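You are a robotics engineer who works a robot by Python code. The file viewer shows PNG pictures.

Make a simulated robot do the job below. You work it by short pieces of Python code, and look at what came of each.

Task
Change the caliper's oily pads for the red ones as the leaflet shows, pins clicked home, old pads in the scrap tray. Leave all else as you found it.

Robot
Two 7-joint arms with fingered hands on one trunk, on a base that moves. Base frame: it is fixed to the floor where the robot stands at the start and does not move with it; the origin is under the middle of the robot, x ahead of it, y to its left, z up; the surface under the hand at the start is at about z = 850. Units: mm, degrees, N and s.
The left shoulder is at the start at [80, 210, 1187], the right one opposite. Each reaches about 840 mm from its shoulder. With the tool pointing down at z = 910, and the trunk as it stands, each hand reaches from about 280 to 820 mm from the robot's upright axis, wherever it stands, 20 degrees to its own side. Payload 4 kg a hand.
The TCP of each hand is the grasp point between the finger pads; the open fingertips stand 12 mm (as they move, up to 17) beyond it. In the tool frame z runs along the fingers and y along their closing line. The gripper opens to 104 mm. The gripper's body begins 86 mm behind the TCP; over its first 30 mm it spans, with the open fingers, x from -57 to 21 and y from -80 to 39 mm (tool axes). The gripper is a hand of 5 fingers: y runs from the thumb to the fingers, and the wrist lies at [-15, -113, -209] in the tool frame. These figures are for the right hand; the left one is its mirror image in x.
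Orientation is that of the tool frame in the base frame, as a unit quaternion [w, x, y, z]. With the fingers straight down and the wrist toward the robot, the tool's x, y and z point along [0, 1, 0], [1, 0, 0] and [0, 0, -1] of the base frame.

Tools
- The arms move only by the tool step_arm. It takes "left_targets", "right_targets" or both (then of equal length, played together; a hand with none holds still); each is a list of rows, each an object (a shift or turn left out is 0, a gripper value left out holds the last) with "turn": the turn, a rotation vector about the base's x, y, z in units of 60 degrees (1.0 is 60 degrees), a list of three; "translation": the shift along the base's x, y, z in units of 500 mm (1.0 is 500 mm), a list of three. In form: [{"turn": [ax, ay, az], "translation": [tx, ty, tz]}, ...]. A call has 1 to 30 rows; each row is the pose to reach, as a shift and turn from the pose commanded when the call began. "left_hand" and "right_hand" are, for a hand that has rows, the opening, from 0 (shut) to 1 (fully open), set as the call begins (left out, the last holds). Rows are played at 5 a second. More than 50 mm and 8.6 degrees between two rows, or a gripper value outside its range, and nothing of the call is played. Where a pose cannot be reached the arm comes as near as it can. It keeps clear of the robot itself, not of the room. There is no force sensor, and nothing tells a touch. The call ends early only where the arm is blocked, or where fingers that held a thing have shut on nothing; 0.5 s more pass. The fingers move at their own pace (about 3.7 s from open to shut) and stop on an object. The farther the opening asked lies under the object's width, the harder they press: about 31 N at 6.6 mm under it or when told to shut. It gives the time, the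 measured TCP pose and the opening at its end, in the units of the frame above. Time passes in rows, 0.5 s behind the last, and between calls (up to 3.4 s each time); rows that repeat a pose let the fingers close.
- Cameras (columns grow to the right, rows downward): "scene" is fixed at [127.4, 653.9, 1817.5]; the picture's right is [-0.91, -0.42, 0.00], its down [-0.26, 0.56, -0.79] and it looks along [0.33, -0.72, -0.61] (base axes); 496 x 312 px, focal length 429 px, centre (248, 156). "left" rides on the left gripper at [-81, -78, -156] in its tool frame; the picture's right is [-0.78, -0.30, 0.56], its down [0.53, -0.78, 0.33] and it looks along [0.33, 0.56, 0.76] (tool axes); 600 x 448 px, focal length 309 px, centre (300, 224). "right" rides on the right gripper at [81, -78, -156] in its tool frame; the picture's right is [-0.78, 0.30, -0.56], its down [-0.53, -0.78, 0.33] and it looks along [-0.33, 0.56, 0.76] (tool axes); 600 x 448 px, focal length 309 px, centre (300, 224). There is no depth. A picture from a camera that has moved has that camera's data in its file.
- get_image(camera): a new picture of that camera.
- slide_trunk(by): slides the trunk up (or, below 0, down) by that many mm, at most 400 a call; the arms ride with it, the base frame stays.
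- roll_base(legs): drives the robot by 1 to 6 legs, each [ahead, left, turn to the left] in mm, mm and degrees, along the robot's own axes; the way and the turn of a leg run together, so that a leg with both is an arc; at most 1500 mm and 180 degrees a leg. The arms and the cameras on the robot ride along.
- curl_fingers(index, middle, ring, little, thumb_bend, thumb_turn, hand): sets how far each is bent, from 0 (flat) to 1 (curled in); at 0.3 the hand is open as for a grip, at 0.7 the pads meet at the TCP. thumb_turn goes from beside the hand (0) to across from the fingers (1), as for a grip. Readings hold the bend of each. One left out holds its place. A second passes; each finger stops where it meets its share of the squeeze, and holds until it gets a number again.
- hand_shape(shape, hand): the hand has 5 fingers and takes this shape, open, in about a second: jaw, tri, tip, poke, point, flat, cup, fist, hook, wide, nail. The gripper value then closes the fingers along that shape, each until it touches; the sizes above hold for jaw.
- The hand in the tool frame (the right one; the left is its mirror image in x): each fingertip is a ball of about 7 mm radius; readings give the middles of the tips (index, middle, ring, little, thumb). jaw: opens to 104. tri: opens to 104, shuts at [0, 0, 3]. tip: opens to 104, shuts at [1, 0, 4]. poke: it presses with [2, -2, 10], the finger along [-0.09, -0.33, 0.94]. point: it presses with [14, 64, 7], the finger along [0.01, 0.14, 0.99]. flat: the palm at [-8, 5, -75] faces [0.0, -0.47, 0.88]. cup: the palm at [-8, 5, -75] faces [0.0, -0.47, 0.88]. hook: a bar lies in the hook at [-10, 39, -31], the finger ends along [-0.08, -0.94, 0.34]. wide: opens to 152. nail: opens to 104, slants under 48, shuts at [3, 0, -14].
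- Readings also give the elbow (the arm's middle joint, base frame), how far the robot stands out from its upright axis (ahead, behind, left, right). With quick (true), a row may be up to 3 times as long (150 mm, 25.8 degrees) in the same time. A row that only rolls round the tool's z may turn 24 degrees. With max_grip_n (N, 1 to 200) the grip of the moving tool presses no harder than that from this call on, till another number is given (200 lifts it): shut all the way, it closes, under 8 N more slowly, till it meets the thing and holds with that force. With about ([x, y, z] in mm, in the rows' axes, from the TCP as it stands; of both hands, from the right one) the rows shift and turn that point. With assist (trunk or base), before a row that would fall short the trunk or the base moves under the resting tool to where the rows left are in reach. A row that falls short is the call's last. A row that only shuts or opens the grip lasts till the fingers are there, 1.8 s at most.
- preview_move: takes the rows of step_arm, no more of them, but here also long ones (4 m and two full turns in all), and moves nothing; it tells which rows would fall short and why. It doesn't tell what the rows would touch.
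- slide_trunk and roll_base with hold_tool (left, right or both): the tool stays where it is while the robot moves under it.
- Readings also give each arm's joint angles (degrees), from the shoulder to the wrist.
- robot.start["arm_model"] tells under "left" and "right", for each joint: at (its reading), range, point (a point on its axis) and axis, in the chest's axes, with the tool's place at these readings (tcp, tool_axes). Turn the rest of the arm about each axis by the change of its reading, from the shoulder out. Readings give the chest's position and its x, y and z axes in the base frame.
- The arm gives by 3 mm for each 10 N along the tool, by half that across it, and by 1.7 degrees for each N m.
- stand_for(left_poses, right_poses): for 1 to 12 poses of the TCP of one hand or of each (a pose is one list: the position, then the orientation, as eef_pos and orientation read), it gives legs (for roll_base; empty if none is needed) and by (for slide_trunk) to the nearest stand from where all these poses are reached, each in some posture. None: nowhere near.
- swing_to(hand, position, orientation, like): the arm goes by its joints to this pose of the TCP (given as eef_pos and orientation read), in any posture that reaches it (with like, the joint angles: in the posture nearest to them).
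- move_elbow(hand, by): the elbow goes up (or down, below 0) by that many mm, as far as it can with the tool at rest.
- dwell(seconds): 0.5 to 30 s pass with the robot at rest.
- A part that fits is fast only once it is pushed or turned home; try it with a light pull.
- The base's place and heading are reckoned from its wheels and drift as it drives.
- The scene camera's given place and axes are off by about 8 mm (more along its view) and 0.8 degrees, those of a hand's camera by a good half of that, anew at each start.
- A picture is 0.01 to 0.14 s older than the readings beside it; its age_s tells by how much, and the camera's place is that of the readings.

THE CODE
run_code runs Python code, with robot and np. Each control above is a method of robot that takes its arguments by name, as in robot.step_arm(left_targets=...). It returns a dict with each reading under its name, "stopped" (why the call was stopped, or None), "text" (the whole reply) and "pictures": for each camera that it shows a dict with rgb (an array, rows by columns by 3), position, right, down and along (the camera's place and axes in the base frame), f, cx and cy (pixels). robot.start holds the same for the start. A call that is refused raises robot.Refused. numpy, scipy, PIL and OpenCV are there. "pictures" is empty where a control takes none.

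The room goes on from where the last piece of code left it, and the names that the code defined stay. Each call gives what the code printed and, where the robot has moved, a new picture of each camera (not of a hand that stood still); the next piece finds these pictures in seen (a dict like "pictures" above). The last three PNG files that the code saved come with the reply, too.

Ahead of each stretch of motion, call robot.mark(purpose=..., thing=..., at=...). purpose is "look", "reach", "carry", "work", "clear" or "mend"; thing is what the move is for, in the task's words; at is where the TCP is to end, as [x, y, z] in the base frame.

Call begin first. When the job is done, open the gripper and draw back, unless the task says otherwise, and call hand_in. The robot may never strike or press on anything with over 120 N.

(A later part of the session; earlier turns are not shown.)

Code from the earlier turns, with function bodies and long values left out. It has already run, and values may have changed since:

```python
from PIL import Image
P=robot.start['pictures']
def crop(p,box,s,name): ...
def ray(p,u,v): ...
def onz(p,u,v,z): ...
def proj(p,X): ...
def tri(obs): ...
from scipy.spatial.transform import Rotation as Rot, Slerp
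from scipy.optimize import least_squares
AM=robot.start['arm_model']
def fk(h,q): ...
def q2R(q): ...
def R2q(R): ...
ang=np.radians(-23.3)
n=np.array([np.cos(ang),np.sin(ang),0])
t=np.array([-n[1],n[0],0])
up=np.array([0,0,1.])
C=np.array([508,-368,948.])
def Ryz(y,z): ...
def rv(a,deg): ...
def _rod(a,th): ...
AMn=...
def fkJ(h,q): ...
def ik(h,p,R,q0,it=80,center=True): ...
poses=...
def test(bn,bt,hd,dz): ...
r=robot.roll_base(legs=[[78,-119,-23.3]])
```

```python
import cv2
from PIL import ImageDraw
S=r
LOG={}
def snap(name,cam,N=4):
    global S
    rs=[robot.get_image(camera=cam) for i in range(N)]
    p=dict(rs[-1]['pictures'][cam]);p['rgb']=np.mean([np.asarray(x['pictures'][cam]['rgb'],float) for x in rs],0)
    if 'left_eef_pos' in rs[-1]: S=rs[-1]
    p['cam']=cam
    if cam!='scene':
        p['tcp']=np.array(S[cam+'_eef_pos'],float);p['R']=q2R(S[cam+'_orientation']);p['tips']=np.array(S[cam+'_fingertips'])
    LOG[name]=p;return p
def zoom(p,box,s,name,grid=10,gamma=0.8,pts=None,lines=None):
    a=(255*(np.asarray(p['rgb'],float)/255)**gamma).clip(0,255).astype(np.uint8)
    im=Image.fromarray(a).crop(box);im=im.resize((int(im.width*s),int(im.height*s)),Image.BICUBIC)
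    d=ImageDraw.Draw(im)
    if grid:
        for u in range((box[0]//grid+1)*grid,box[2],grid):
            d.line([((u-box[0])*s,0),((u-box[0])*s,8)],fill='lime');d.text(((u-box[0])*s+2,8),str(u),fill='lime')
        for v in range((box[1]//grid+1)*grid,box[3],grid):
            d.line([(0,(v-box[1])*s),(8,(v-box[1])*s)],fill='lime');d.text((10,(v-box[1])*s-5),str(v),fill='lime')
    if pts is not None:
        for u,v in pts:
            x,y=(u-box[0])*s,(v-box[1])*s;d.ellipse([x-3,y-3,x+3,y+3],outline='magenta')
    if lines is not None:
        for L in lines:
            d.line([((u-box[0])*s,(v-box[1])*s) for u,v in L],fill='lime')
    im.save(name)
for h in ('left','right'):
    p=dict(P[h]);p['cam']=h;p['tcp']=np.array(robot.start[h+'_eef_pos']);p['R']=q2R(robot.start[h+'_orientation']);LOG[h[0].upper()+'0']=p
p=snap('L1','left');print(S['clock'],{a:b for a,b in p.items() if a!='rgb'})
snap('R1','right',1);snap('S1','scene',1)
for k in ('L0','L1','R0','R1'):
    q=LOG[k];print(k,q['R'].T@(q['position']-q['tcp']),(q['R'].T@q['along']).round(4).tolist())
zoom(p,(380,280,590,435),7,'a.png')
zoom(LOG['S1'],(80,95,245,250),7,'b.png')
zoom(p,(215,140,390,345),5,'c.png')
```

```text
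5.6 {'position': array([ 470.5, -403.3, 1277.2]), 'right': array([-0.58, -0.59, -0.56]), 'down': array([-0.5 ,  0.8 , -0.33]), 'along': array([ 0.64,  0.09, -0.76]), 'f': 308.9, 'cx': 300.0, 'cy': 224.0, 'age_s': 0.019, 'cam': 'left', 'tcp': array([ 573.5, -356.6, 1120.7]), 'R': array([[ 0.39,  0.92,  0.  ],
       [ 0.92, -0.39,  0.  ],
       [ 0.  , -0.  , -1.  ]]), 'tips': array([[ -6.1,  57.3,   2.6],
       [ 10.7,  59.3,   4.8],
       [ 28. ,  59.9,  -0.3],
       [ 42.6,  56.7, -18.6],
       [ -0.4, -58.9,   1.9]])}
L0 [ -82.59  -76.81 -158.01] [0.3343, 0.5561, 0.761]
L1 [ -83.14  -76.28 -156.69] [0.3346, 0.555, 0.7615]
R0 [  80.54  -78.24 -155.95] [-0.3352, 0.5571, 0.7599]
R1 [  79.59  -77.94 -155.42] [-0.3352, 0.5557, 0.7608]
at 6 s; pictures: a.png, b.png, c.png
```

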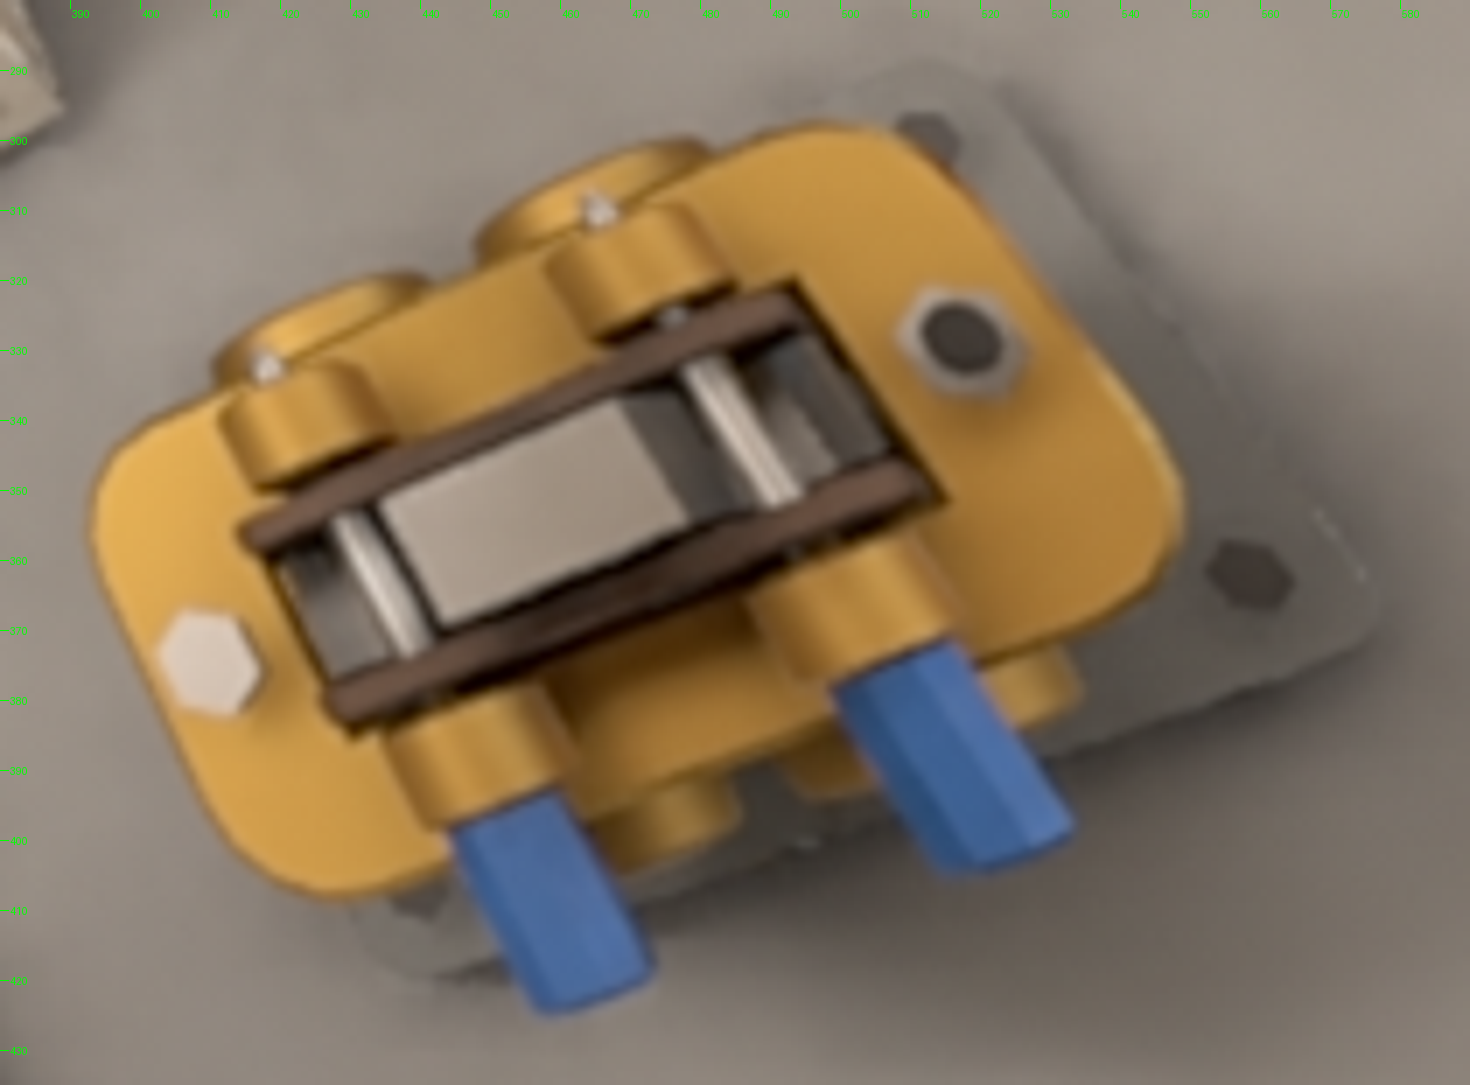

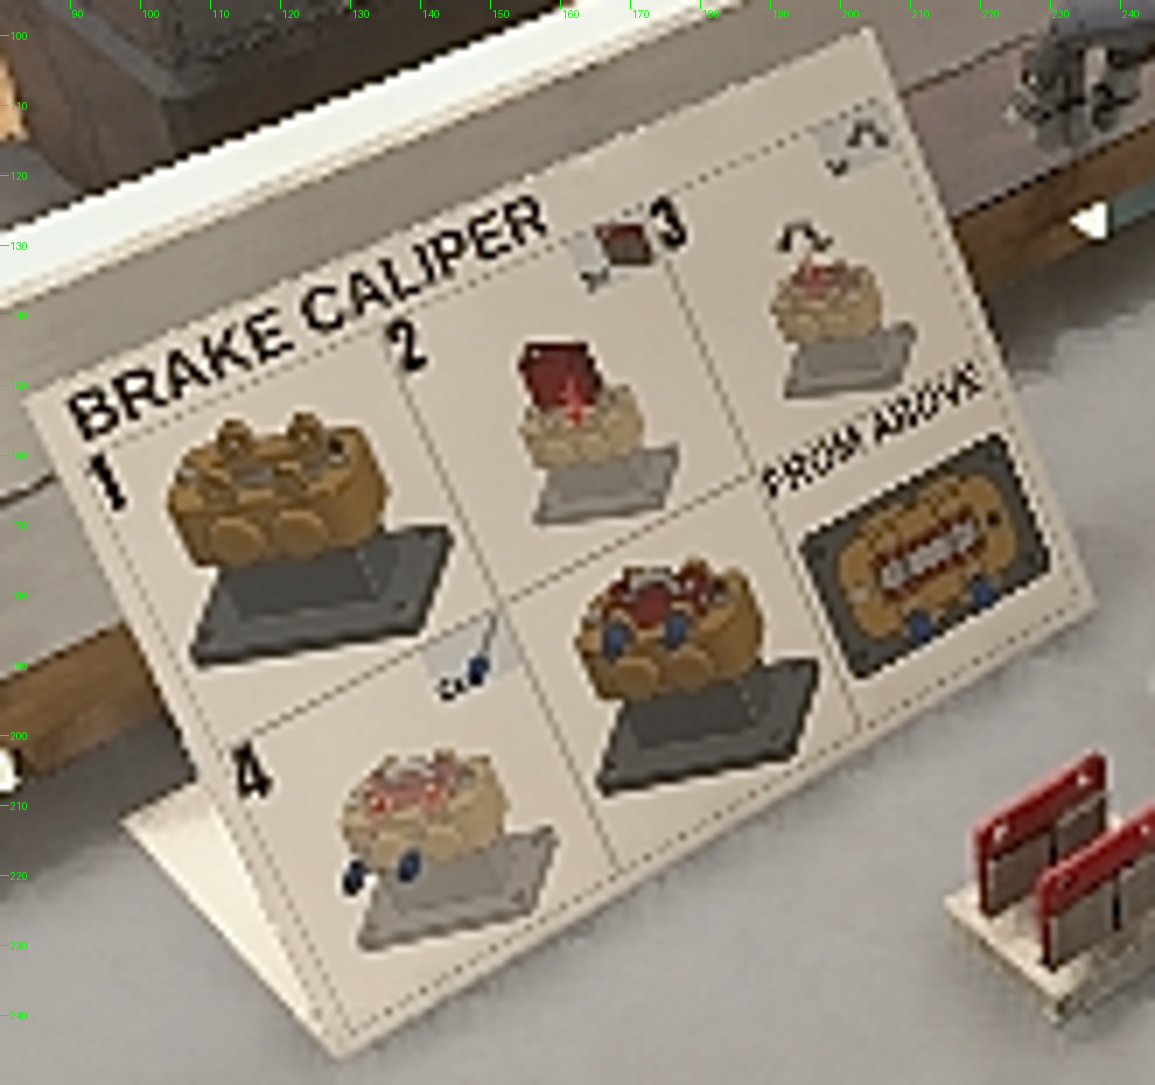

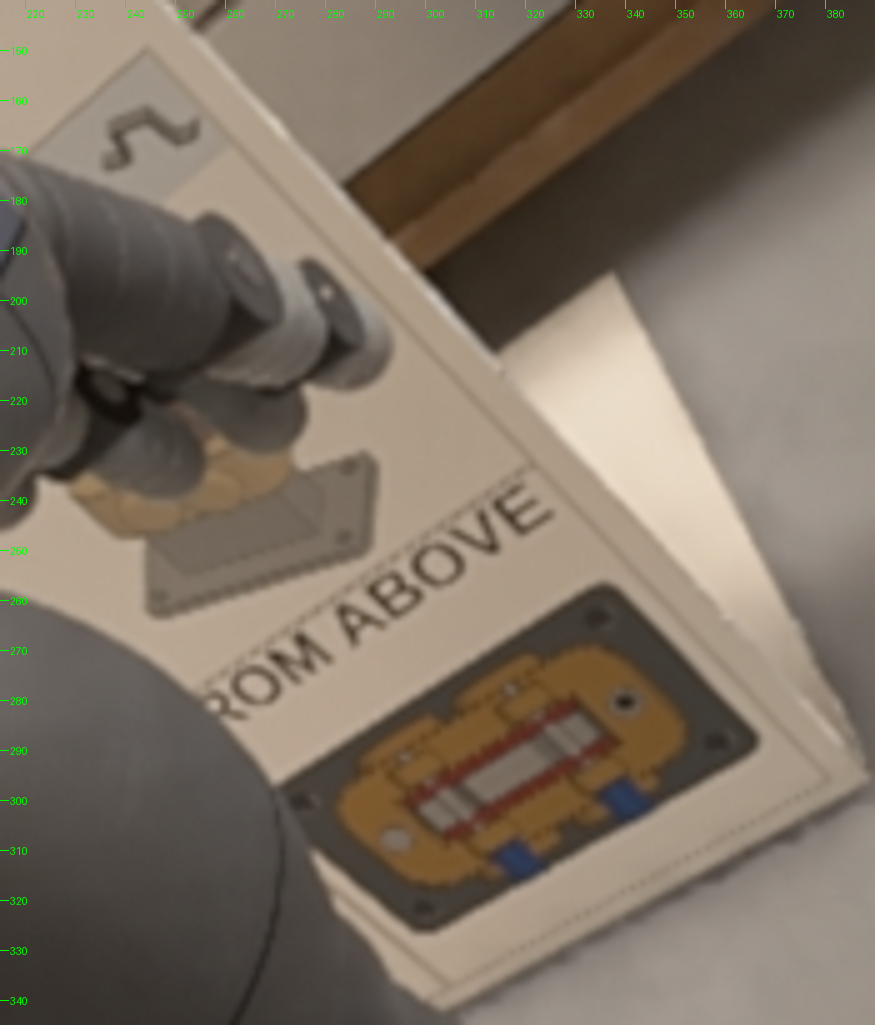

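```python
OBS={'R0':dict(hex=(181.3,140.5),sNL=(203.3,159.2),sFL=(213.7,154),sFR=(230.5,177.7),sNR=(220.8,182.7),bNL=(131.2,182.8),bNR=(195,262.8),bFR=(232.5,235.8),hL=(162,174.2),hR=(191.7,212),nip=(240.8,210.8)),
'L1':dict(hex=(409.9,374.6),sFL=(434.3,351.7),sFR=(467.9,336.9),sNR=(478.6,354.7),sNL=(443.6,369.6),bNR=(558.6,362),bFR=(512.4,300),hL=(465.3,421.7),hR=(524.3,401.4),nip=(517.4,328.6))}
def NT(X): X=np.array(X,float);return np.array([X@n,X@t,X[2]])
def W(a,b,z): return a*n+b*t+z*up
for k in OBS['L1']:
    X,e=tri([(LOG[v],*OBS[v][k]) for v in OBS]);print(k,X,NT(X),e)
for nm,uv in dict(tipL=(417.4,330.3),tipR=(464.3,307.4),h1=(380+833/7,280+690/7),h2=(380+948/7,280+640/7),lug1=(380+745/7,280+600/7),lug2=(380+910/7,280+528/7)).items():
    print(nm,NT(onz(LOG['L1'],*uv,950)))
for uv in [(87,152),(164,77),(270,156),(222,237)]: print('tray',NT(onz(LOG['R1'],*uv,875)))
print(tri([(LOG['R1'],87,152),(P['scene'],312.8,158)]),tri([(LOG['R1'],188,372),(P['scene'],378,165)]))
```

```text
hex [ 524.9 -327.6  958.2] [611.67 -93.26 958.2 ] [array([-0.5, -0.6]), array([ 0.7, -0.4])]
sFL [ 518.1 -361.7  980. ] [ 618.92 -127.27  980.  ] [array([-0.4, -0.5]), array([ 0.7, -0.4])]
sFR [ 506.9 -388.6  977.8] [ 619.27 -156.41  977.8 ] [array([-0.2, -0.2]), array([ 0.3, -0.2])]
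sNR [ 493.6 -382.9  979.8] [ 604.8  -156.43  979.8 ] [array([-0.2, -0.1]), array([ 0.3, -0.2])]
sNL [ 504.7 -356.2  981. ] [ 604.43 -127.52  981.  ] [array([-0.7, -0.7]), array([ 1. , -0.6])]
bNR [ 450.8 -417.4  863. ] [ 579.14 -205.05  863.  ] [array([0.7, 0.6]), array([-1. ,  0.6])]
bFR [ 512.1 -444.   858.8] [ 645.96 -205.23  858.8 ] [array([0.5, 0.5]), array([-0.7,  0.5])]
hL [ 473.2 -334.4  967. ] [ 566.88 -119.96  967.  ] [array([-0.3, -0.3]), array([ 0.4, -0.3])]
hR [ 455.5 -376.   967.1] [ 567.08 -165.16  967.1 ] [array([0.3, 0.3]), array([-0.4,  0.3])]
nip [ 486.6 -416.9  967. ] [ 611.82 -190.43  967.  ] [array([0.4, 0.4]), array([-0.5,  0.4])]
tipL [ 644.1  -116.03  950.  ]
tipR [ 644.98 -164.49  950.  ]
h1 [ 585.16 -157.41  950.  ]
h2 [ 585.84 -171.27  950.  ]
lug1 [ 596.61 -154.2   950.  ]
lug2 [ 597.34 -174.59  950.  ]
tray [ 597.03 -351.47  875.  ]
tray [ 758.42 -350.09  875.  ]
tray [ 759.1  -533.84  875.  ]
tray [ 593.33 -528.56  875.  ]
(array([ 422.6, -558.2,  860. ]), [array([ 1.4, -3.2]), array([0.8, 0.8])]) (array([ 191.8, -712.9,  792.6]), [array([ -0.5, -14.2]), array([4.6, 0.6])])
at 6 s; pictures: none, as the robot has not moved
```

```python
CMD={h:(np.array(S[h+'_eef_pos'],float),q2R(S[h+'_orientation'])) for h in ('left','right')}
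def dense(h,wps,rnd=12):
    ps=[CMD[h][0]];Rs=[CMD[h][1]]
    for p,R in wps: ps.append(np.array(p,float));Rs.append(Rs[-1] if R is None else R)
    L=[0]
    for i in range(1,len(ps)):
        a=np.degrees(Rot.from_matrix(Rs[i]@Rs[i-1].T).magnitude())
        L.append(L[-1]+max(np.linalg.norm(ps[i]-ps[i-1]),a*5.5,1e-3))
    L=np.array(L);s=np.linspace(0,L[-1],601)
    Pd=np.stack([np.interp(s,L,np.array(ps)[:,k]) for k in range(3)],1)
    w=min(int(rnd/max(s[1],1e-6)),150)
    if len(ps)>2 and w>0:
        ext=np.vstack([2*Pd[0]-Pd[w:0:-1],Pd,2*Pd[-1]-Pd[-2:-w-2:-1]])
        Pd=np.stack([np.convolve(ext[:,k],np.ones(2*w+1)/(2*w+1),'valid') for k in range(3)],1)
    Rd=Slerp(L,Rot.from_matrix(np.array(Rs)))(np.clip(s,0,L[-1])).as_matrix()
    return L[-1],Pd,Rd
def show(r):
    print('t',r['clock'],'stopped',r['stopped'])
    for h in ('left','right'):
        p=np.array(r[h+'_eef_pos']);R=q2R(r[h+'_orientation'])
        print(' ',h,'NT',NT(p),'dev',NT(p-CMD[h][0]),NT(np.degrees(Rot.from_matrix(R@CMD[h][1].T).as_rotvec())),'w',r[h+'_grip_width'],'tips',r[h+'_fingertips'][0],r[h+'_fingertips'][4],'q',np.round(r[h+'_joint angles']))
def go(left=None,right=None,lh=None,rh=None,v=42,hold=0,preview=False,rnd=12,N=None,quiet=False,**kw):
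    global S
    D={h:dense(h,w,rnd) for h,w in (('left',left),('right',right)) if w is not None}
    Lm=max(d[0] for d in D.values())
    if N is None: N=int(max(1,np.ceil(1.26*Lm/v)))
    N=min(N,30-hold)
    x=np.arange(1,N+1)/N;u=0.5*x+0.5*(3*x*x-2*x**3)
    args={}
    for h,(L,Pd,Rd) in D.items():
        rows=[dict(translation=((Pd[i]-CMD[h][0])/500).tolist(),turn=(np.degrees(Rot.from_matrix(Rd[i]@CMD[h][1].T).as_rotvec())/60).tolist()) for i in np.round(u*600).astype(int)]
        args[h+'_targets']=rows+[rows[-1]]*hold
    if preview:
        r=robot.preview_move(**args);print(r['text']);return r
    if lh is not None: args['left_hand']=lh/104
    if rh is not None: args['right_hand']=rh/104
    r=robot.step_arm(**args,**kw);S=r
    for h,(L,Pd,Rd) in D.items(): CMD[h]=(Pd[-1],Rd[-1])
    if not quiet or r['stopped']: show(r)
    if r['stopped']: print(r['text'])
    return r
th=np.radians(25);zt=np.sin(th)*n-np.cos(th)*up
RpL=Ryz(-t,zt);RpR=Ryz(t,zt)
go(left=[(W(545,-115,1015),RpL)],right=[(W(545,-270,1000),RpR)],preview=True)
robot.mark(purpose="reach",thing="pins",at=W(545,-115,1015).tolist())
for h in ('left','right'):
    r=robot.hand_shape(shape='tip',hand=h);print(r[h+'_fingertips'],r[h+'_bend'])
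```

```text
every row is in reach
left fingertips at the last pose, as now bent (base frame): [[427.0, -371.0, 1010.0], [441.0, -378.0, 1016.0], [453.0, -384.0, 1027.0], [460.0, -384.0, 1051.0], [478.0, -265.0, 1014.0]]
right fingertips at the last pose, as now bent (base frame): [[412.0, -407.0, 997.0], [427.0, -412.0, 1003.0], [440.0, -417.0, 1014.0], [444.0, -421.0, 1037.0], [371.0, -516.0, 1000.0]]
[[-0.3, 58.2, 2.2], [9.1, -4.1, -42.4], [24.6, -7.3, -51.9], [36.1, -9.0, -56.6], [-0.4, -58.9, 1.9]] [0.3, 0.9, 0.93, 0.93, 0.3, 0.97]
[[-0.4, 58.5, 2.5], [-8.9, -3.6, -42.4], [-25.0, -8.1, -51.0], [-37.9, -9.0, -57.2], [-0.6, -58.6, 2.3]] [0.3, 0.9, 0.92, 0.93, 0.3, 0.97]
at 7 s; pictures: scene
```

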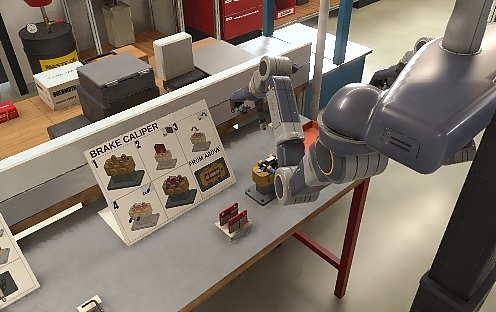

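```python
go(left=[(W(545,-115,1015),RpL)],right=[(W(545,-270,1000),RpR)],lh=32,rh=32)
snap('L2','left');snap('R2','right')
def around(name,X,hw,hh,s,fn,**k):
    p=LOG[name];u,v=proj(p,X).round().astype(int);zoom(p,(u-hw,v-hh,u+hw,v+hh),s,fn,**k);print(fn,'origin',(u-hw,v-hh),'scale',s)
around('L2',W(600,-142,950),110,100,6,'a.png');around('R2',W(600,-142,940),100,90,6,'b.png')
```

```text
t 11.1 stopped None
  left NT [ 543.08 -111.48 1015.5 ] dev [-1.92  3.52  0.5 ] [ 0.16  0.26 -0.07] w 31.2 tips [0.0, 23.0, 4.2] [0.4, -24.1, 3.1] q [ -7.  12. -16. 101.  29. -77. -72.]
  right NT [ 543.8  -270.89 1001.9 ] dev [-1.2  -0.89  1.9 ] [ 0.12 -0.21  0.04] w 32.1 tips [-0.5, 22.7, 4.3] [0.4, -23.6, 3.7] q [ 69.  16. -63. 102.  52. -86. -95.]
a.png origin (np.int64(214), np.int64(185)) scale 6
b.png origin (np.int64(210), np.int64(110)) scale 6
at 11 s; pictures: scene, right, left, a.png, b.png
```

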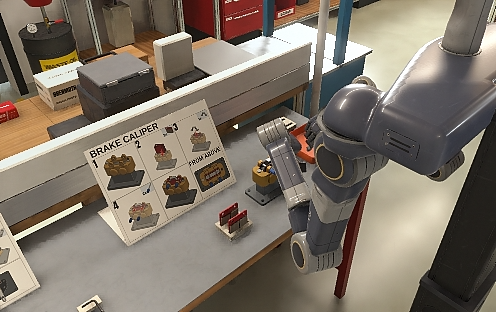

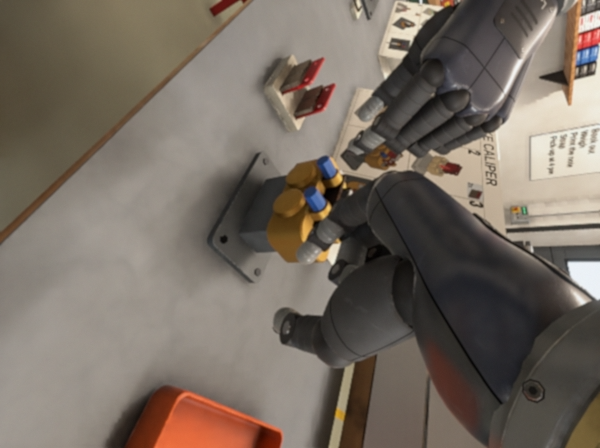

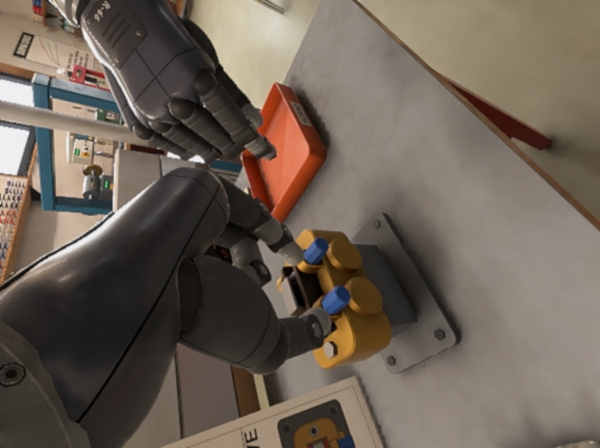

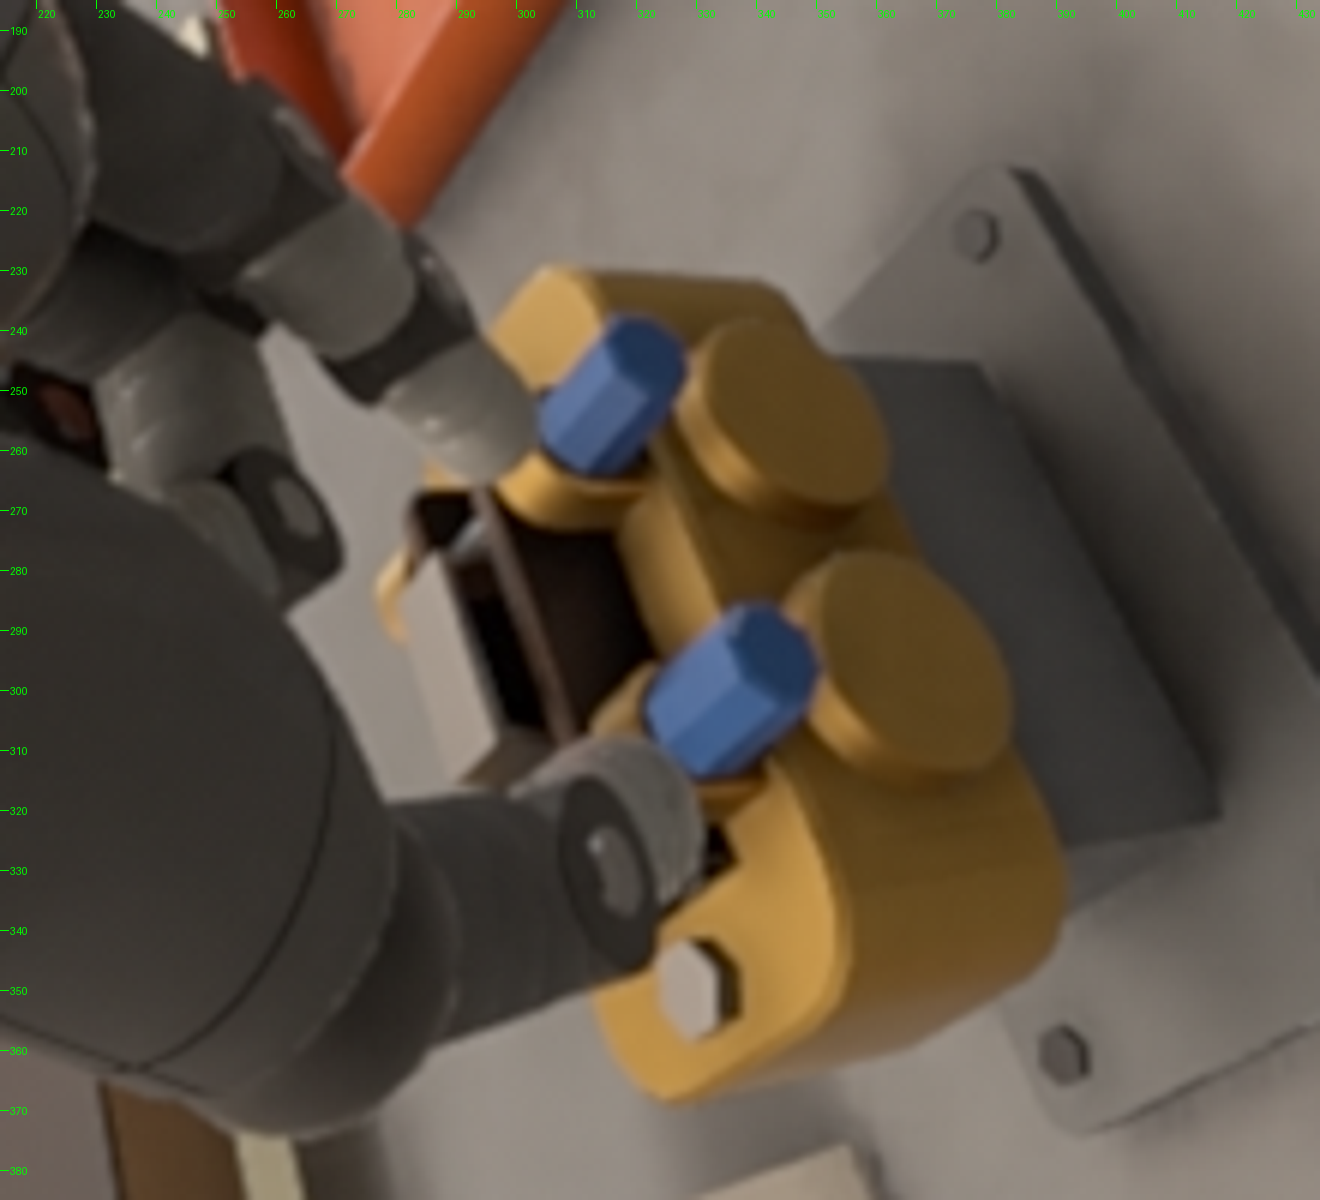

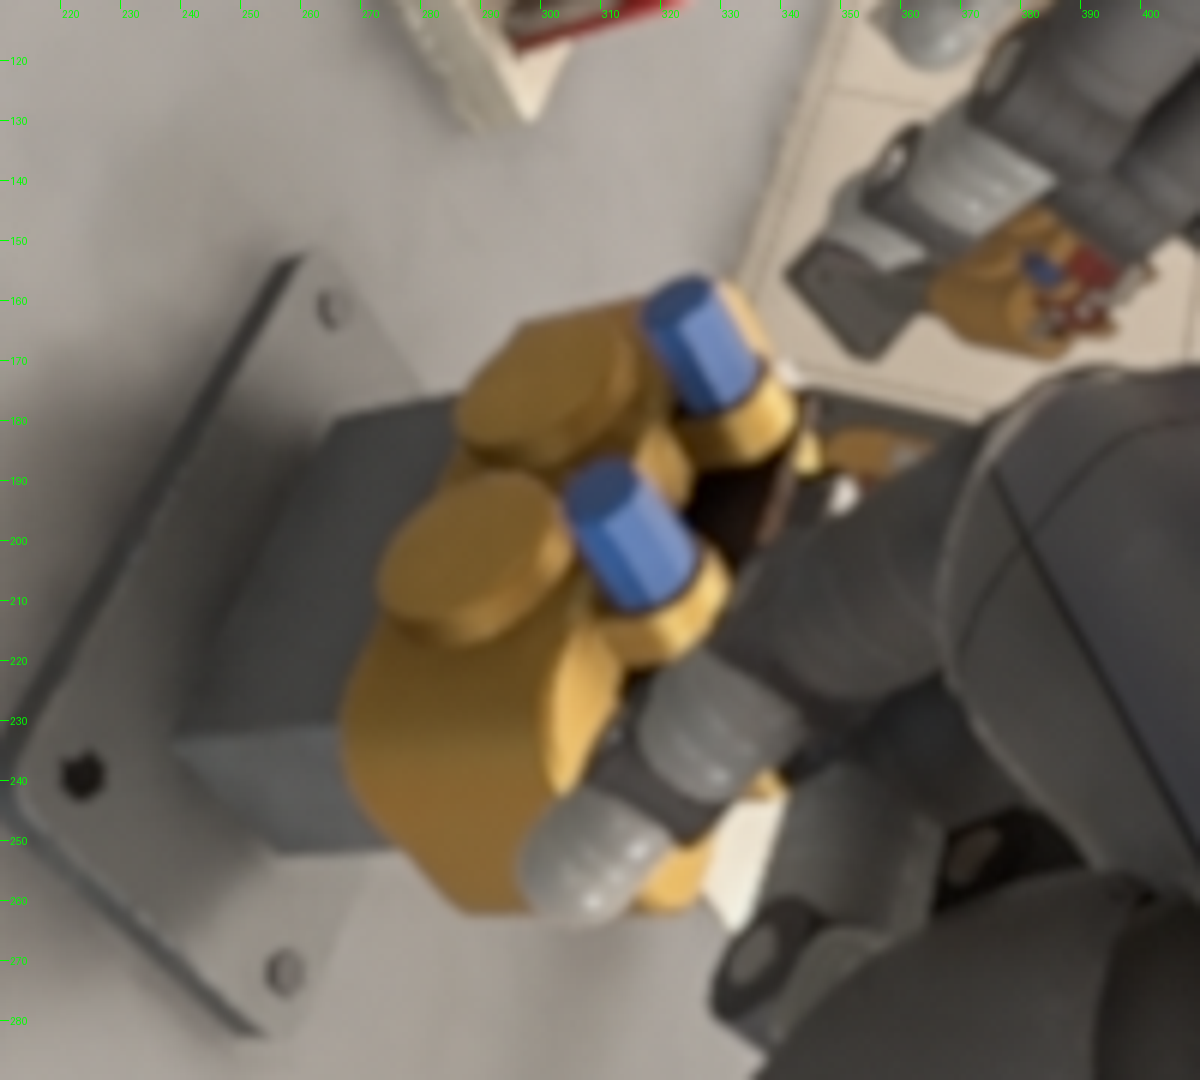

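```python
show(S)
def montage(items,fn,cols=3):
    ims=[]
    for name,c,hw,s in items:
        u,v=int(c[0]),int(c[1]);zoom(LOG[name],(u-hw,v-hw,u+hw,v+hw),s,'/tmp/_t.jpg'.replace('jpg','bmp'),grid=5 if s>=8 else 10);ims.append(Image.open('/tmp/_t.bmp').copy())
    w=max(i.width for i in ims);rows=(len(ims)+cols-1)//cols
    M=Image.new('RGB',(w*cols,w*rows))
    for k,i in enumerate(ims): M.paste(i,((k%cols)*w,(k//cols)*w))
    M.save(fn)
montage([('L2',(440,335),20,10),('L2',(295,255),20,10),('L2',(320,322),20,10),('R2',(306,255),20,10),('R2',(285,322),20,10),('L2',(262,150),20,10)],'a.png')
zoom(LOG['R2'],(255,45,395,150),9,'b.png')
for v in ('L2','R2'):
    p=LOG[v];print(v,proj(p,p['tcp']+p['tips'][[0,4]]@p['R'].T))
print(proj(LOG['R2'],LOG['L2']['tcp']+LOG['L2']['tips'][[0,4]]@LOG['L2']['R'].T),proj(LOG['L2'],LOG['R2']['tcp']+LOG['R2']['tips'][[0,4]]@LOG['R2']['R'].T))
```

```text
t 11.1 stopped None
  left NT [ 543.08 -111.48 1015.5 ] dev [-1.92  3.52  0.5 ] [ 0.16  0.26 -0.07] w 31.2 tips [0.0, 23.0, 4.2] [0.4, -24.1, 3.1] q [ -7.  12. -16. 101.  29. -77. -72.]
  right NT [ 543.8  -270.89 1001.9 ] dev [-1.2  -0.89  1.9 ] [ 0.12 -0.21  0.04] w 32.1 tips [-0.5, 22.7, 4.3] [0.4, -23.6, 3.7] q [ 69.  16. -63. 102.  52. -86. -95.]
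L2 [[297.18 255.67]
 [319.75 324.63]]
R2 [[304.55 252.2 ]
 [280.63 317.66]]
[[356.37 138.87]
 [367.69 106.59]] [[271.27 149.92]
 [259.78 118.34]]
at 11 s; pictures: a.png, b.png
```

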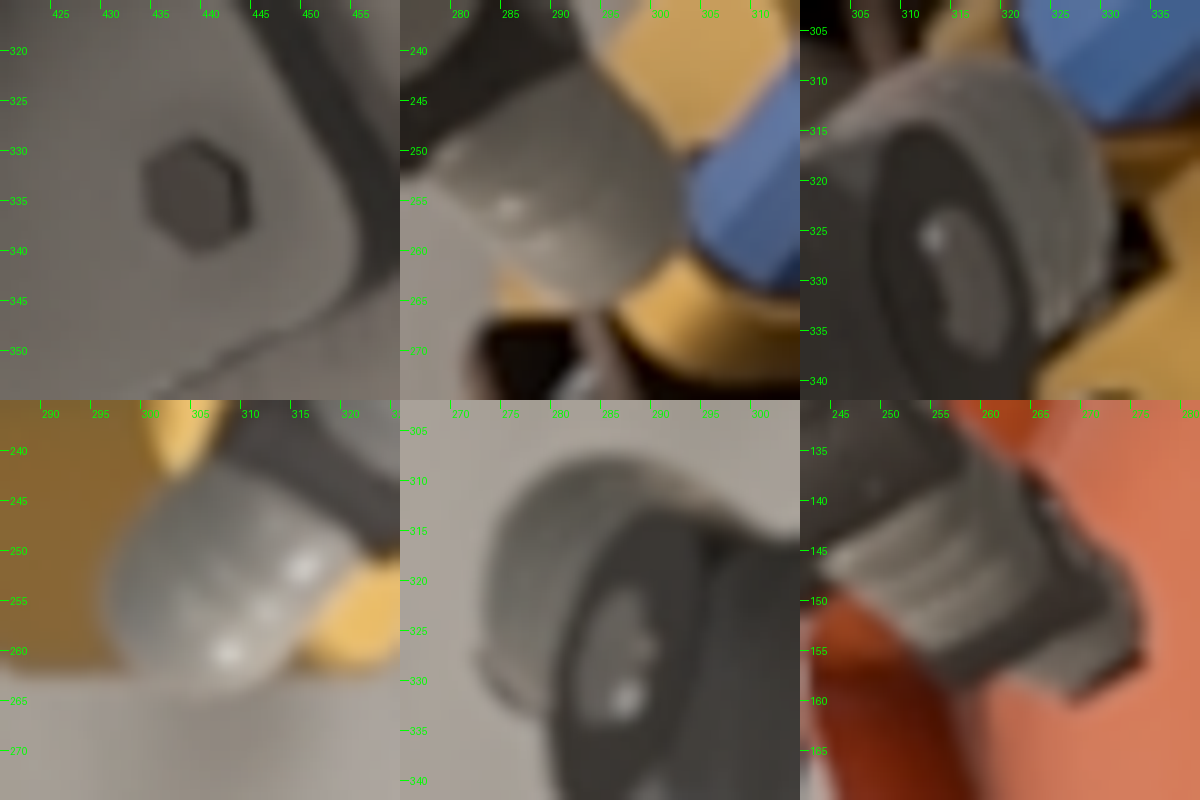

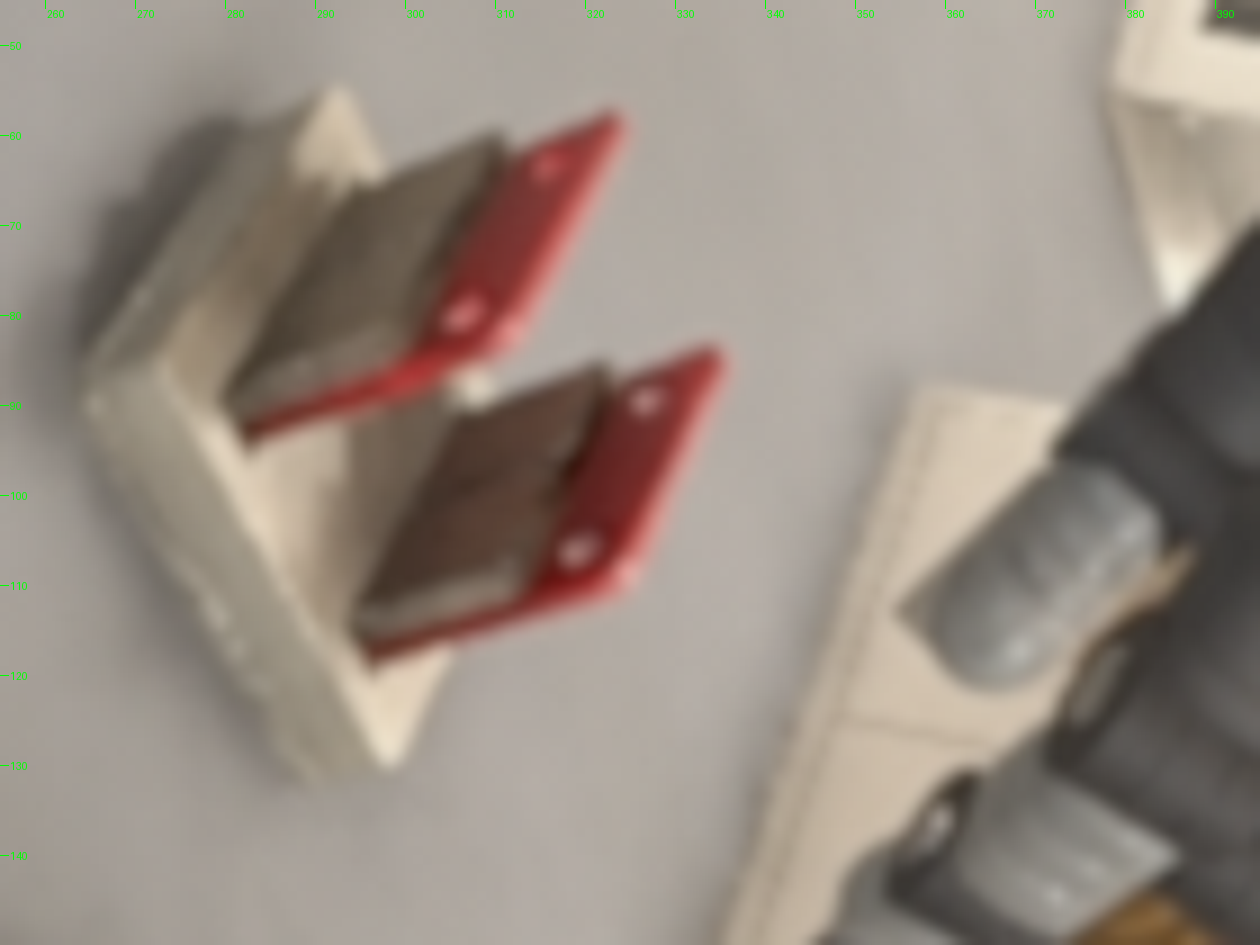

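```python
OBS['L2']=dict(hex=(329,350),bNR=(376,224.3),bFL=(390.7,361.2),bNL=(438.7,334.7),hL=(342.7,295),hR=(322,245),sNL=(297.3,308.3),sNR=(287.3,277.7),sFL=(290.2,315.5),pL=(367.7,295),pR=(346.8,253.7))
OBS['R2']=dict(bNL=(265.8,161.3),bNR=(224.2,239.2),bFR=(257.9,272.2),hL=(322.5,161.7),hR=(310,192.5),pL=(299.7,175.8),pR=(286.7,202.2),
  fhL=(326.7,89.5),fhR=(319.1,106.2),nhL=(315.6,63.3),nhR=(306.2,80))
OBS['R0'].update(fhL=(47.1,44),fhR=(74.6,79.6),nhR=(32,87.3),nhL=(1.7,50))
OBS['L0']=dict(fhL=(542,244.5),nhL=(555.5,287))
NOM={}
for h,s in (('left',-1),('right',1)):
    Ms=[LOG[k]['R'].T@np.stack([LOG[k]['right'],LOG[k]['down'],LOG[k]['along']],1) for k in LOG if LOG[k]['cam']==h]
    NOM[h]=(np.array([81*s,-78,-156.]),Rot.from_matrix(np.array(Ms)).mean().as_matrix())
for k in ('L2','R2'):
    q=LOG[k];print(k,q['R'].T@(q['position']-q['tcp']))
def toolpose(v):
    p=LOG[v];c0,M0=NOM[p['cam']]
    R2=Rot.from_matrix(np.stack([p['right'],p['down'],p['along']],1)@M0.T).as_matrix()
    R=Rot.from_matrix(np.array([p['R'],R2])).mean().as_matrix()
    return (p['tcp']+p['position']-R@c0)/2,R
def rvd(x): return Rot.from_rotvec(np.radians(x)).as_matrix()
def mkcam(pos,M,f=308.9): return dict(position=pos,right=M[:,0],down=M[:,1],along=M[:,2],f=f,cx=300.,cy=224.)
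TIPOBS=[('L2',0,(295.0,255.5)),('R2',0,(306.3,254.7))]
CAM={};PT={};MOUNT={};TOOL={}
LEVEL=[['bNL','bNR','bFR','bFL'],['pL','pR'],['hL','hR'],['fhL','fhR','nhL','nhR']]
def BA(verbose=True):
    views=list(OBS);names=sorted({k for v in views for k in OBS[v] if sum(k in OBS[w] for w in views)>1})
    TP={v:toolpose(v) for v in views}
    X0=np.array([tri([(LOG[v],*OBS[v][k][:2]) for v in views if k in OBS[v]])[0] for k in names])
    nv=len(views);idx={v:[i for i,k in enumerate(names) if k in OBS[v]] for v in views}
    UV={v:np.array([OBS[v][names[i]][:2] for i in idx[v]]).reshape(-1,2) for v in views}
    def unpack(x):
        m={h:(NOM[h][0]+x[6*i:6*i+3],rvd(x[6*i+3:6*i+6])@NOM[h][1]) for i,h in enumerate(('left','right'))}
        cams={};tools={}
        for i,v in enumerate(views):
            d=x[16+6*i:22+6*i];p,R=TP[v];p=p+d[:3];R=rvd(d[3:])@R
            if v in('L0','R0'):
                Rz=rvd([0,0,x[15]]);p=Rz@p+x[12:15];R=Rz@R
            c,M=m[LOG[v]['cam']];cams[v]=mkcam(p+R@c,R@M);tools[v]=(p,R)
        return m,cams,tools,X0+x[16+6*nv:].reshape(-1,3)
    sig=np.r_[[3,3,3,.4,.4,.4]*2,4,4,.5,.4,[.8,.8,.8,.1,.1,.1]*nv]
    def f(x):
        m,cams,tools,X=unpack(x);e=[x[:16+6*nv]/sig]
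        for v in views: e.append(((proj(cams[v],X[idx[v]])-UV[v])/0.4).ravel())
        for v,i,uv in TIPOBS: e.append((proj(mkcam(*m[LOG[v]['cam']]),LOG[v]['tips'][i])-uv)/1.5)
        for L in LEVEL:
            z=np.array([X[names.index(k),2] for k in L if k in names]);e.append((z-z.mean())/0.2)
        return np.concatenate(e)
    s=least_squares(f,np.zeros(16+6*nv+3*len(names)),loss='soft_l1',f_scale=2)
    m,cams,tools,X=unpack(s.x);MOUNT.update(m);CAM.update(cams);TOOL.update(tools);PT.update(dict(zip(names,X)))
    sd=np.sqrt(np.diag(np.linalg.inv(s.jac.T@s.jac)))
    print('cost',s.cost,'mounts',s.x[:6],s.x[6:12],'sd',sd[:12],'drift',s.x[12:16])
    if verbose:
        for i,v in enumerate(views): print(v,NT(s.x[16+6*i:19+6*i]),s.x[19+6*i:22+6*i],'rms',np.sqrt(((proj(cams[v],X[idx[v]])-UV[v])**2).mean()).round(2))
        for i,k in enumerate(names): print(k,NT(X[i]),sd[16+6*nv+3*i:19+6*nv+3*i])
BA()
```

```text
L2 [ -80.13  -74.08 -155.51]
R2 [  80.2   -76.67 -156.31]
cost 31.89082036988013 mounts [-0.13  2.97  1.91  0.27  0.35  0.37] [ 3.   -2.19 -3.56 -0.47 -0.07 -0.08] sd [1.2  1.2  1.44 0.18 0.2  0.24 1.46 1.22 1.6  0.19 0.17 0.22] drift [-2.21 -0.85  0.16  0.04]
R0 [0.27 0.04 0.45] [ 0.02 -0.09 -0.01] rms 0.21
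L1 [ 0.21  0.09 -0.93] [ 0.05 -0.01 -0.06] rms 0.23
L2 [-0.13  0.26  0.44] [-0.01  0.04  0.05] rms 0.47
R2 [-0.01 -0.28 -0.03] [-0.06 -0.01 -0.01] rms 0.38
L0 [-0.34 -0.11 -0.03] [ 0.    0.02 -0.02] rms 0.06
bFR [ 645.3  -202.13  862.84] [0.98 0.92 1.38]
bNL [579.43 -76.26 862.85] [0.92 0.78 1.37]
bNR [ 579.6  -201.83  862.82] [0.88 0.81 1.37]
fhL [584.7   84.42 905.6 ] [1.42 1.16 1.8 ]
fhR [584.36  38.09 905.65] [1.39 1.06 1.8 ]
hL [ 568.45 -115.99  963.41] [0.81 0.74 1.19]
hR [ 568.16 -161.89  963.4 ] [0.82 0.73 1.18]
hex [612.81 -90.2  958.7 ] [0.86 0.77 1.27]
nhL [542.98  83.46 905.7 ] [1.37 1.12 1.8 ]
nhR [543.23  38.29 905.63] [1.34 1.02 1.8 ]
nip [ 612.55 -187.78  967.5 ] [0.9  0.78 1.61]
pL [ 578.33 -118.49  929.24] [0.94 0.9  1.27]
pR [ 577.73 -159.96  929.36] [0.89 0.79 1.25]
sFL [ 619.8  -124.64  980.35] [0.85 0.76 1.26]
sFR [ 620.11 -153.7   978.58] [0.89 0.76 1.56]
sNL [ 605.57 -124.61  980.9 ] [0.83 0.75 1.24]
sNR [ 605.84 -153.64  980.41] [0.84 0.75 1.25]
at 11 s; pictures: none, as the robot has not moved
```

```python
def cam(v):
    if v in CAM: return CAM[v]
    p,R=toolpose(v);c,M=MOUNT[LOG[v]['cam']];return mkcam(p+R@c,R@M)
def ortho(v,o,ex,ey,xr,yr,s,fn,gamma=0.75,c=None,step=5):
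    xs=np.arange(xr[0]*s,xr[1]*s)/s;ys=np.arange(yr[1]*s,yr[0]*s,-1)/s
    X=np.array(o)+xs[None,:,None]*np.array(ex)+ys[:,None,None]*np.array(ey)
    uv=(proj(c or cam(v),X)-0.5).astype(np.float32)
    a=cv2.remap(np.asarray(LOG[v]['rgb'],np.float32),uv[...,0],uv[...,1],cv2.INTER_CUBIC)
    im=Image.fromarray((255*(a.clip(0,255)/255)**gamma).astype(np.uint8));d=ImageDraw.Draw(im)
    for x in range(int(np.ceil(xr[0]/step))*step,xr[1],step):
        d.text(((x-xr[0])*s-4,2),str(x),fill='lime')
        for y in range(int(np.ceil(yr[0]/step))*step,yr[1],step):
            px,py=(x-xr[0])*s,(yr[1]-y)*s;d.line([(px-1,py),(px+1,py)],fill='lime');d.line([(px,py-1),(px,py+1)],fill='lime')
    for y in range(int(np.ceil(yr[0]/step))*step,yr[1],step): d.text((2,(yr[1]-y)*s-5),str(y),fill='lime')
    if fn: im.save(fn)
    return im
C=W(612.6,-139,963.4)
ortho('L1',C,-t,n,(-65,65),(-50,40),10,'a.png')
ortho('L2',C-14*n,-t,up,(-60,60),(-50,30),10,'b.png',gamma=0.5)
ortho('R2',W(583,61,905.6),-t,up,(-50,50),(-60,20),10,'c.png')
```

```text
at 11 s; pictures: a.png, b.png, c.png
```

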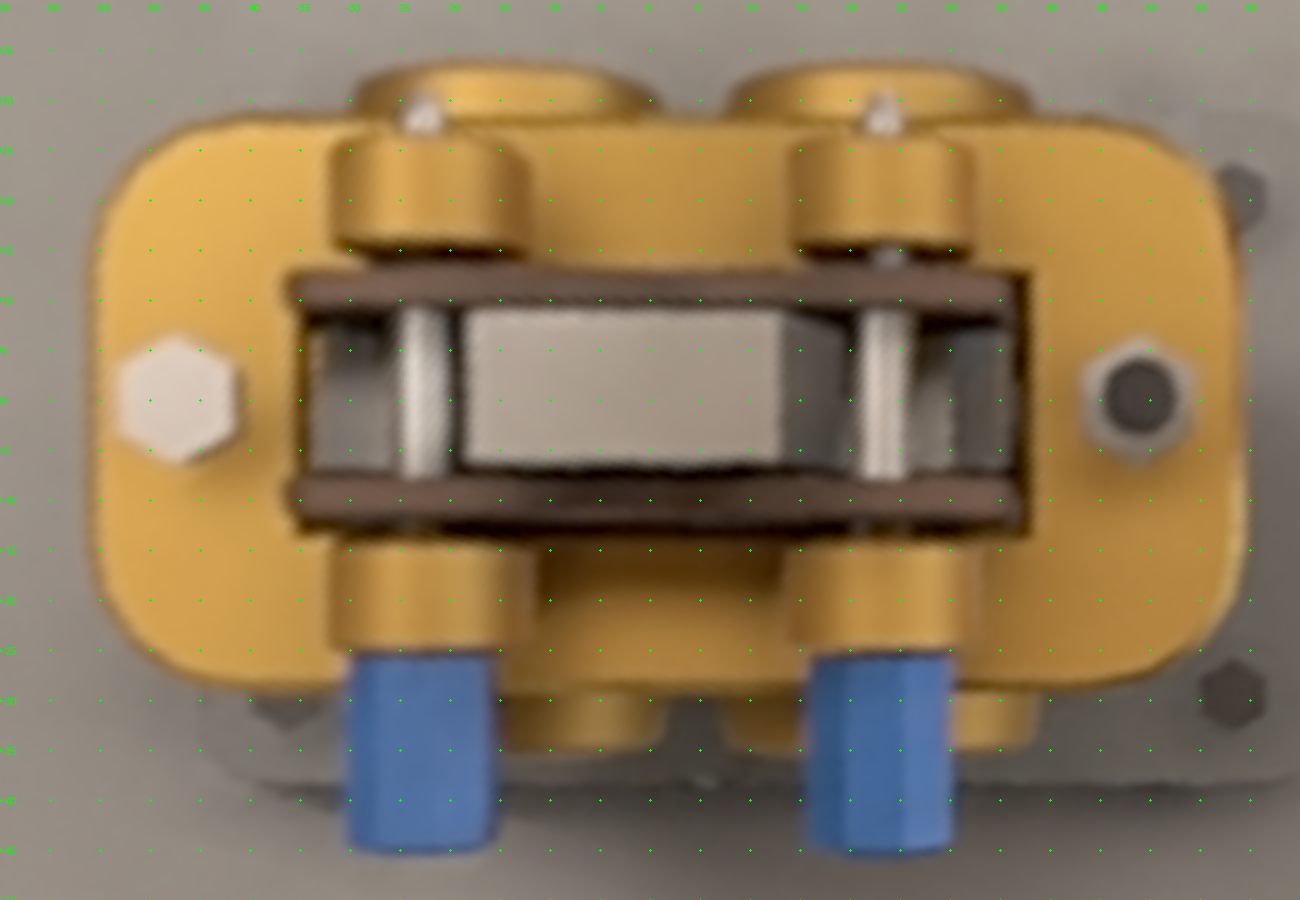

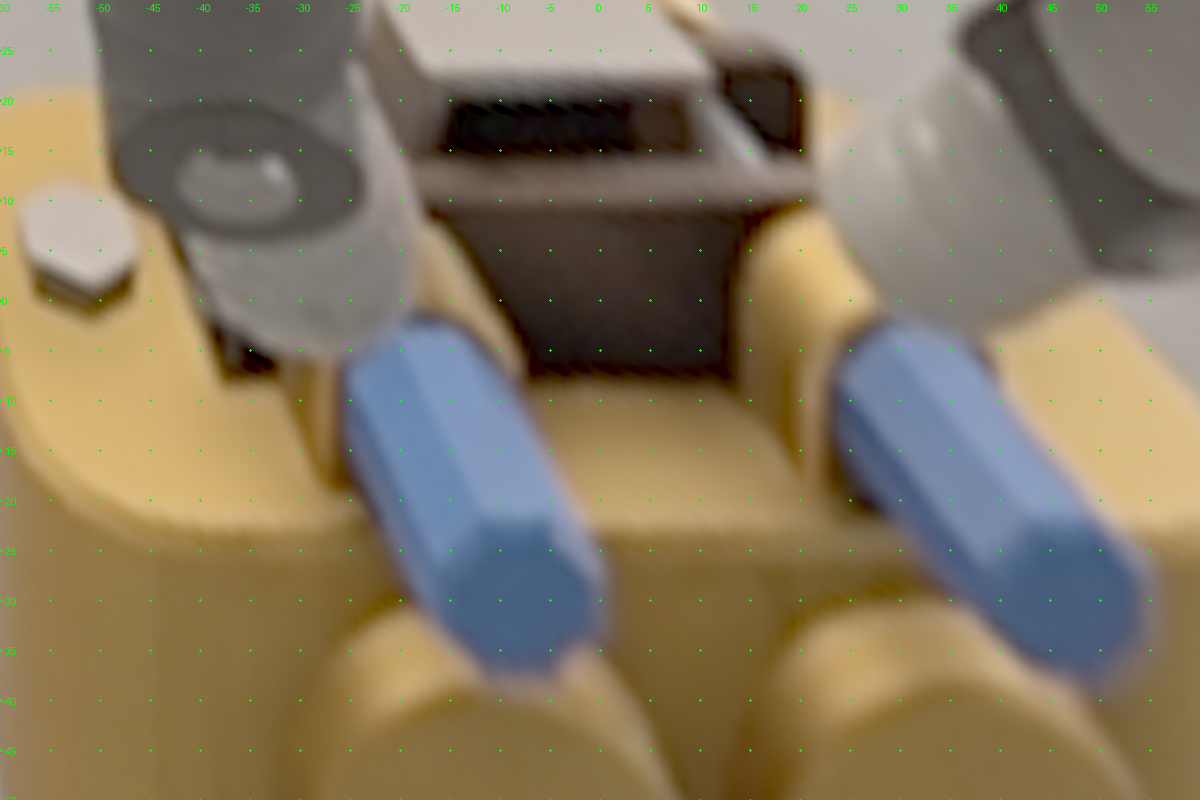

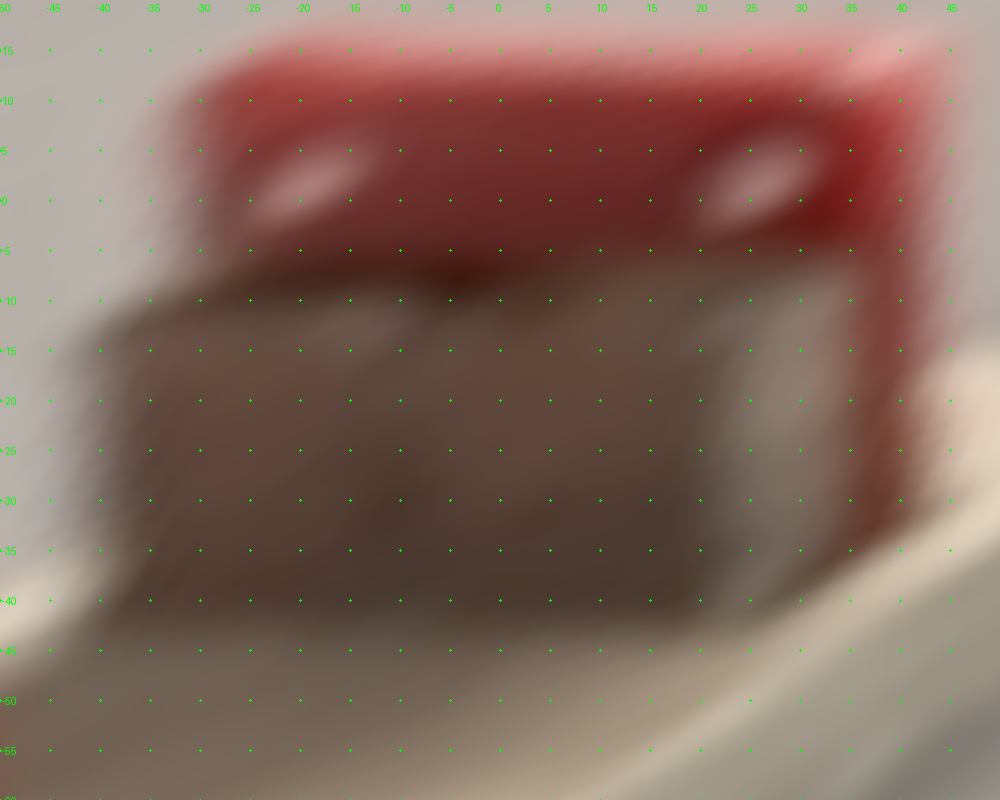

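```python
OFF={'left':TOOL['L2'][0]-CMD['left'][0],'right':TOOL['R2'][0]-CMD['right'][0]}
print({h:NT(o) for h,o in OFF.items()})
gL=C-36*n+23*t-4*zt; gR=C-36*n-23*t-4*zt
robot.mark(purpose="reach",thing="left pin",at=gL.tolist())
go(left=[(gL-OFF['left'],RpL)],lh=24,v=22)
snap('L3','left');snap('R3','right')
def mk(v,Xs): return proj(cam(v),np.array(Xs))
def tipsW(v):
    p,R=TOOL[v] if v in TOOL else toolpose(v);return p+LOG[v]['tips'][[0,4]]@R.T
print([NT(x) for x in tipsW('L3')],NT(toolpose('L3')[0]-CMD['left'][0]))
around('L3',C-20*n,110,100,6,'a.png',pts=mk('L3',list(PT.values())));around('R3',C-30*n+15*t,55,50,10,'b.png',pts=mk('R3',list(PT.values())+list(tipsW('L3'))))
```

```text
{'left': array([-1.56,  1.78,  0.91]), 'right': array([-0.91, -0.65,  2.1 ])}
t 13.1 stopped None
  left NT [ 574.28 -116.66  966.8 ] dev [-2.19  1.12  0.69] [ 0.05  0.26 -0.07] w 21.6 tips [-0.2, 18.0, 4.1] [0.1, -20.7, 3.3] q [ -7.  14. -16.  89.  31. -68. -78.]
  right NT [ 544.15 -269.44 1002.2 ] dev [-0.85  0.56  2.2 ] [ 0.14 -0.21 -0.07] w 32.1 tips [-0.5, 22.7, 4.3] [0.4, -23.6, 3.7] q [ 69.  16. -63. 102.  52. -86. -95.]
[array([ 577.4 , -135.22,  962.66]), array([577.36, -96.53, 963.55])] [-0.6   0.55  0.37]
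a.png origin (np.int64(175), np.int64(164)) scale 6
b.png origin (np.int64(273), np.int64(123)) scale 10
at 13 s; pictures: scene, left, a.png, b.png
```

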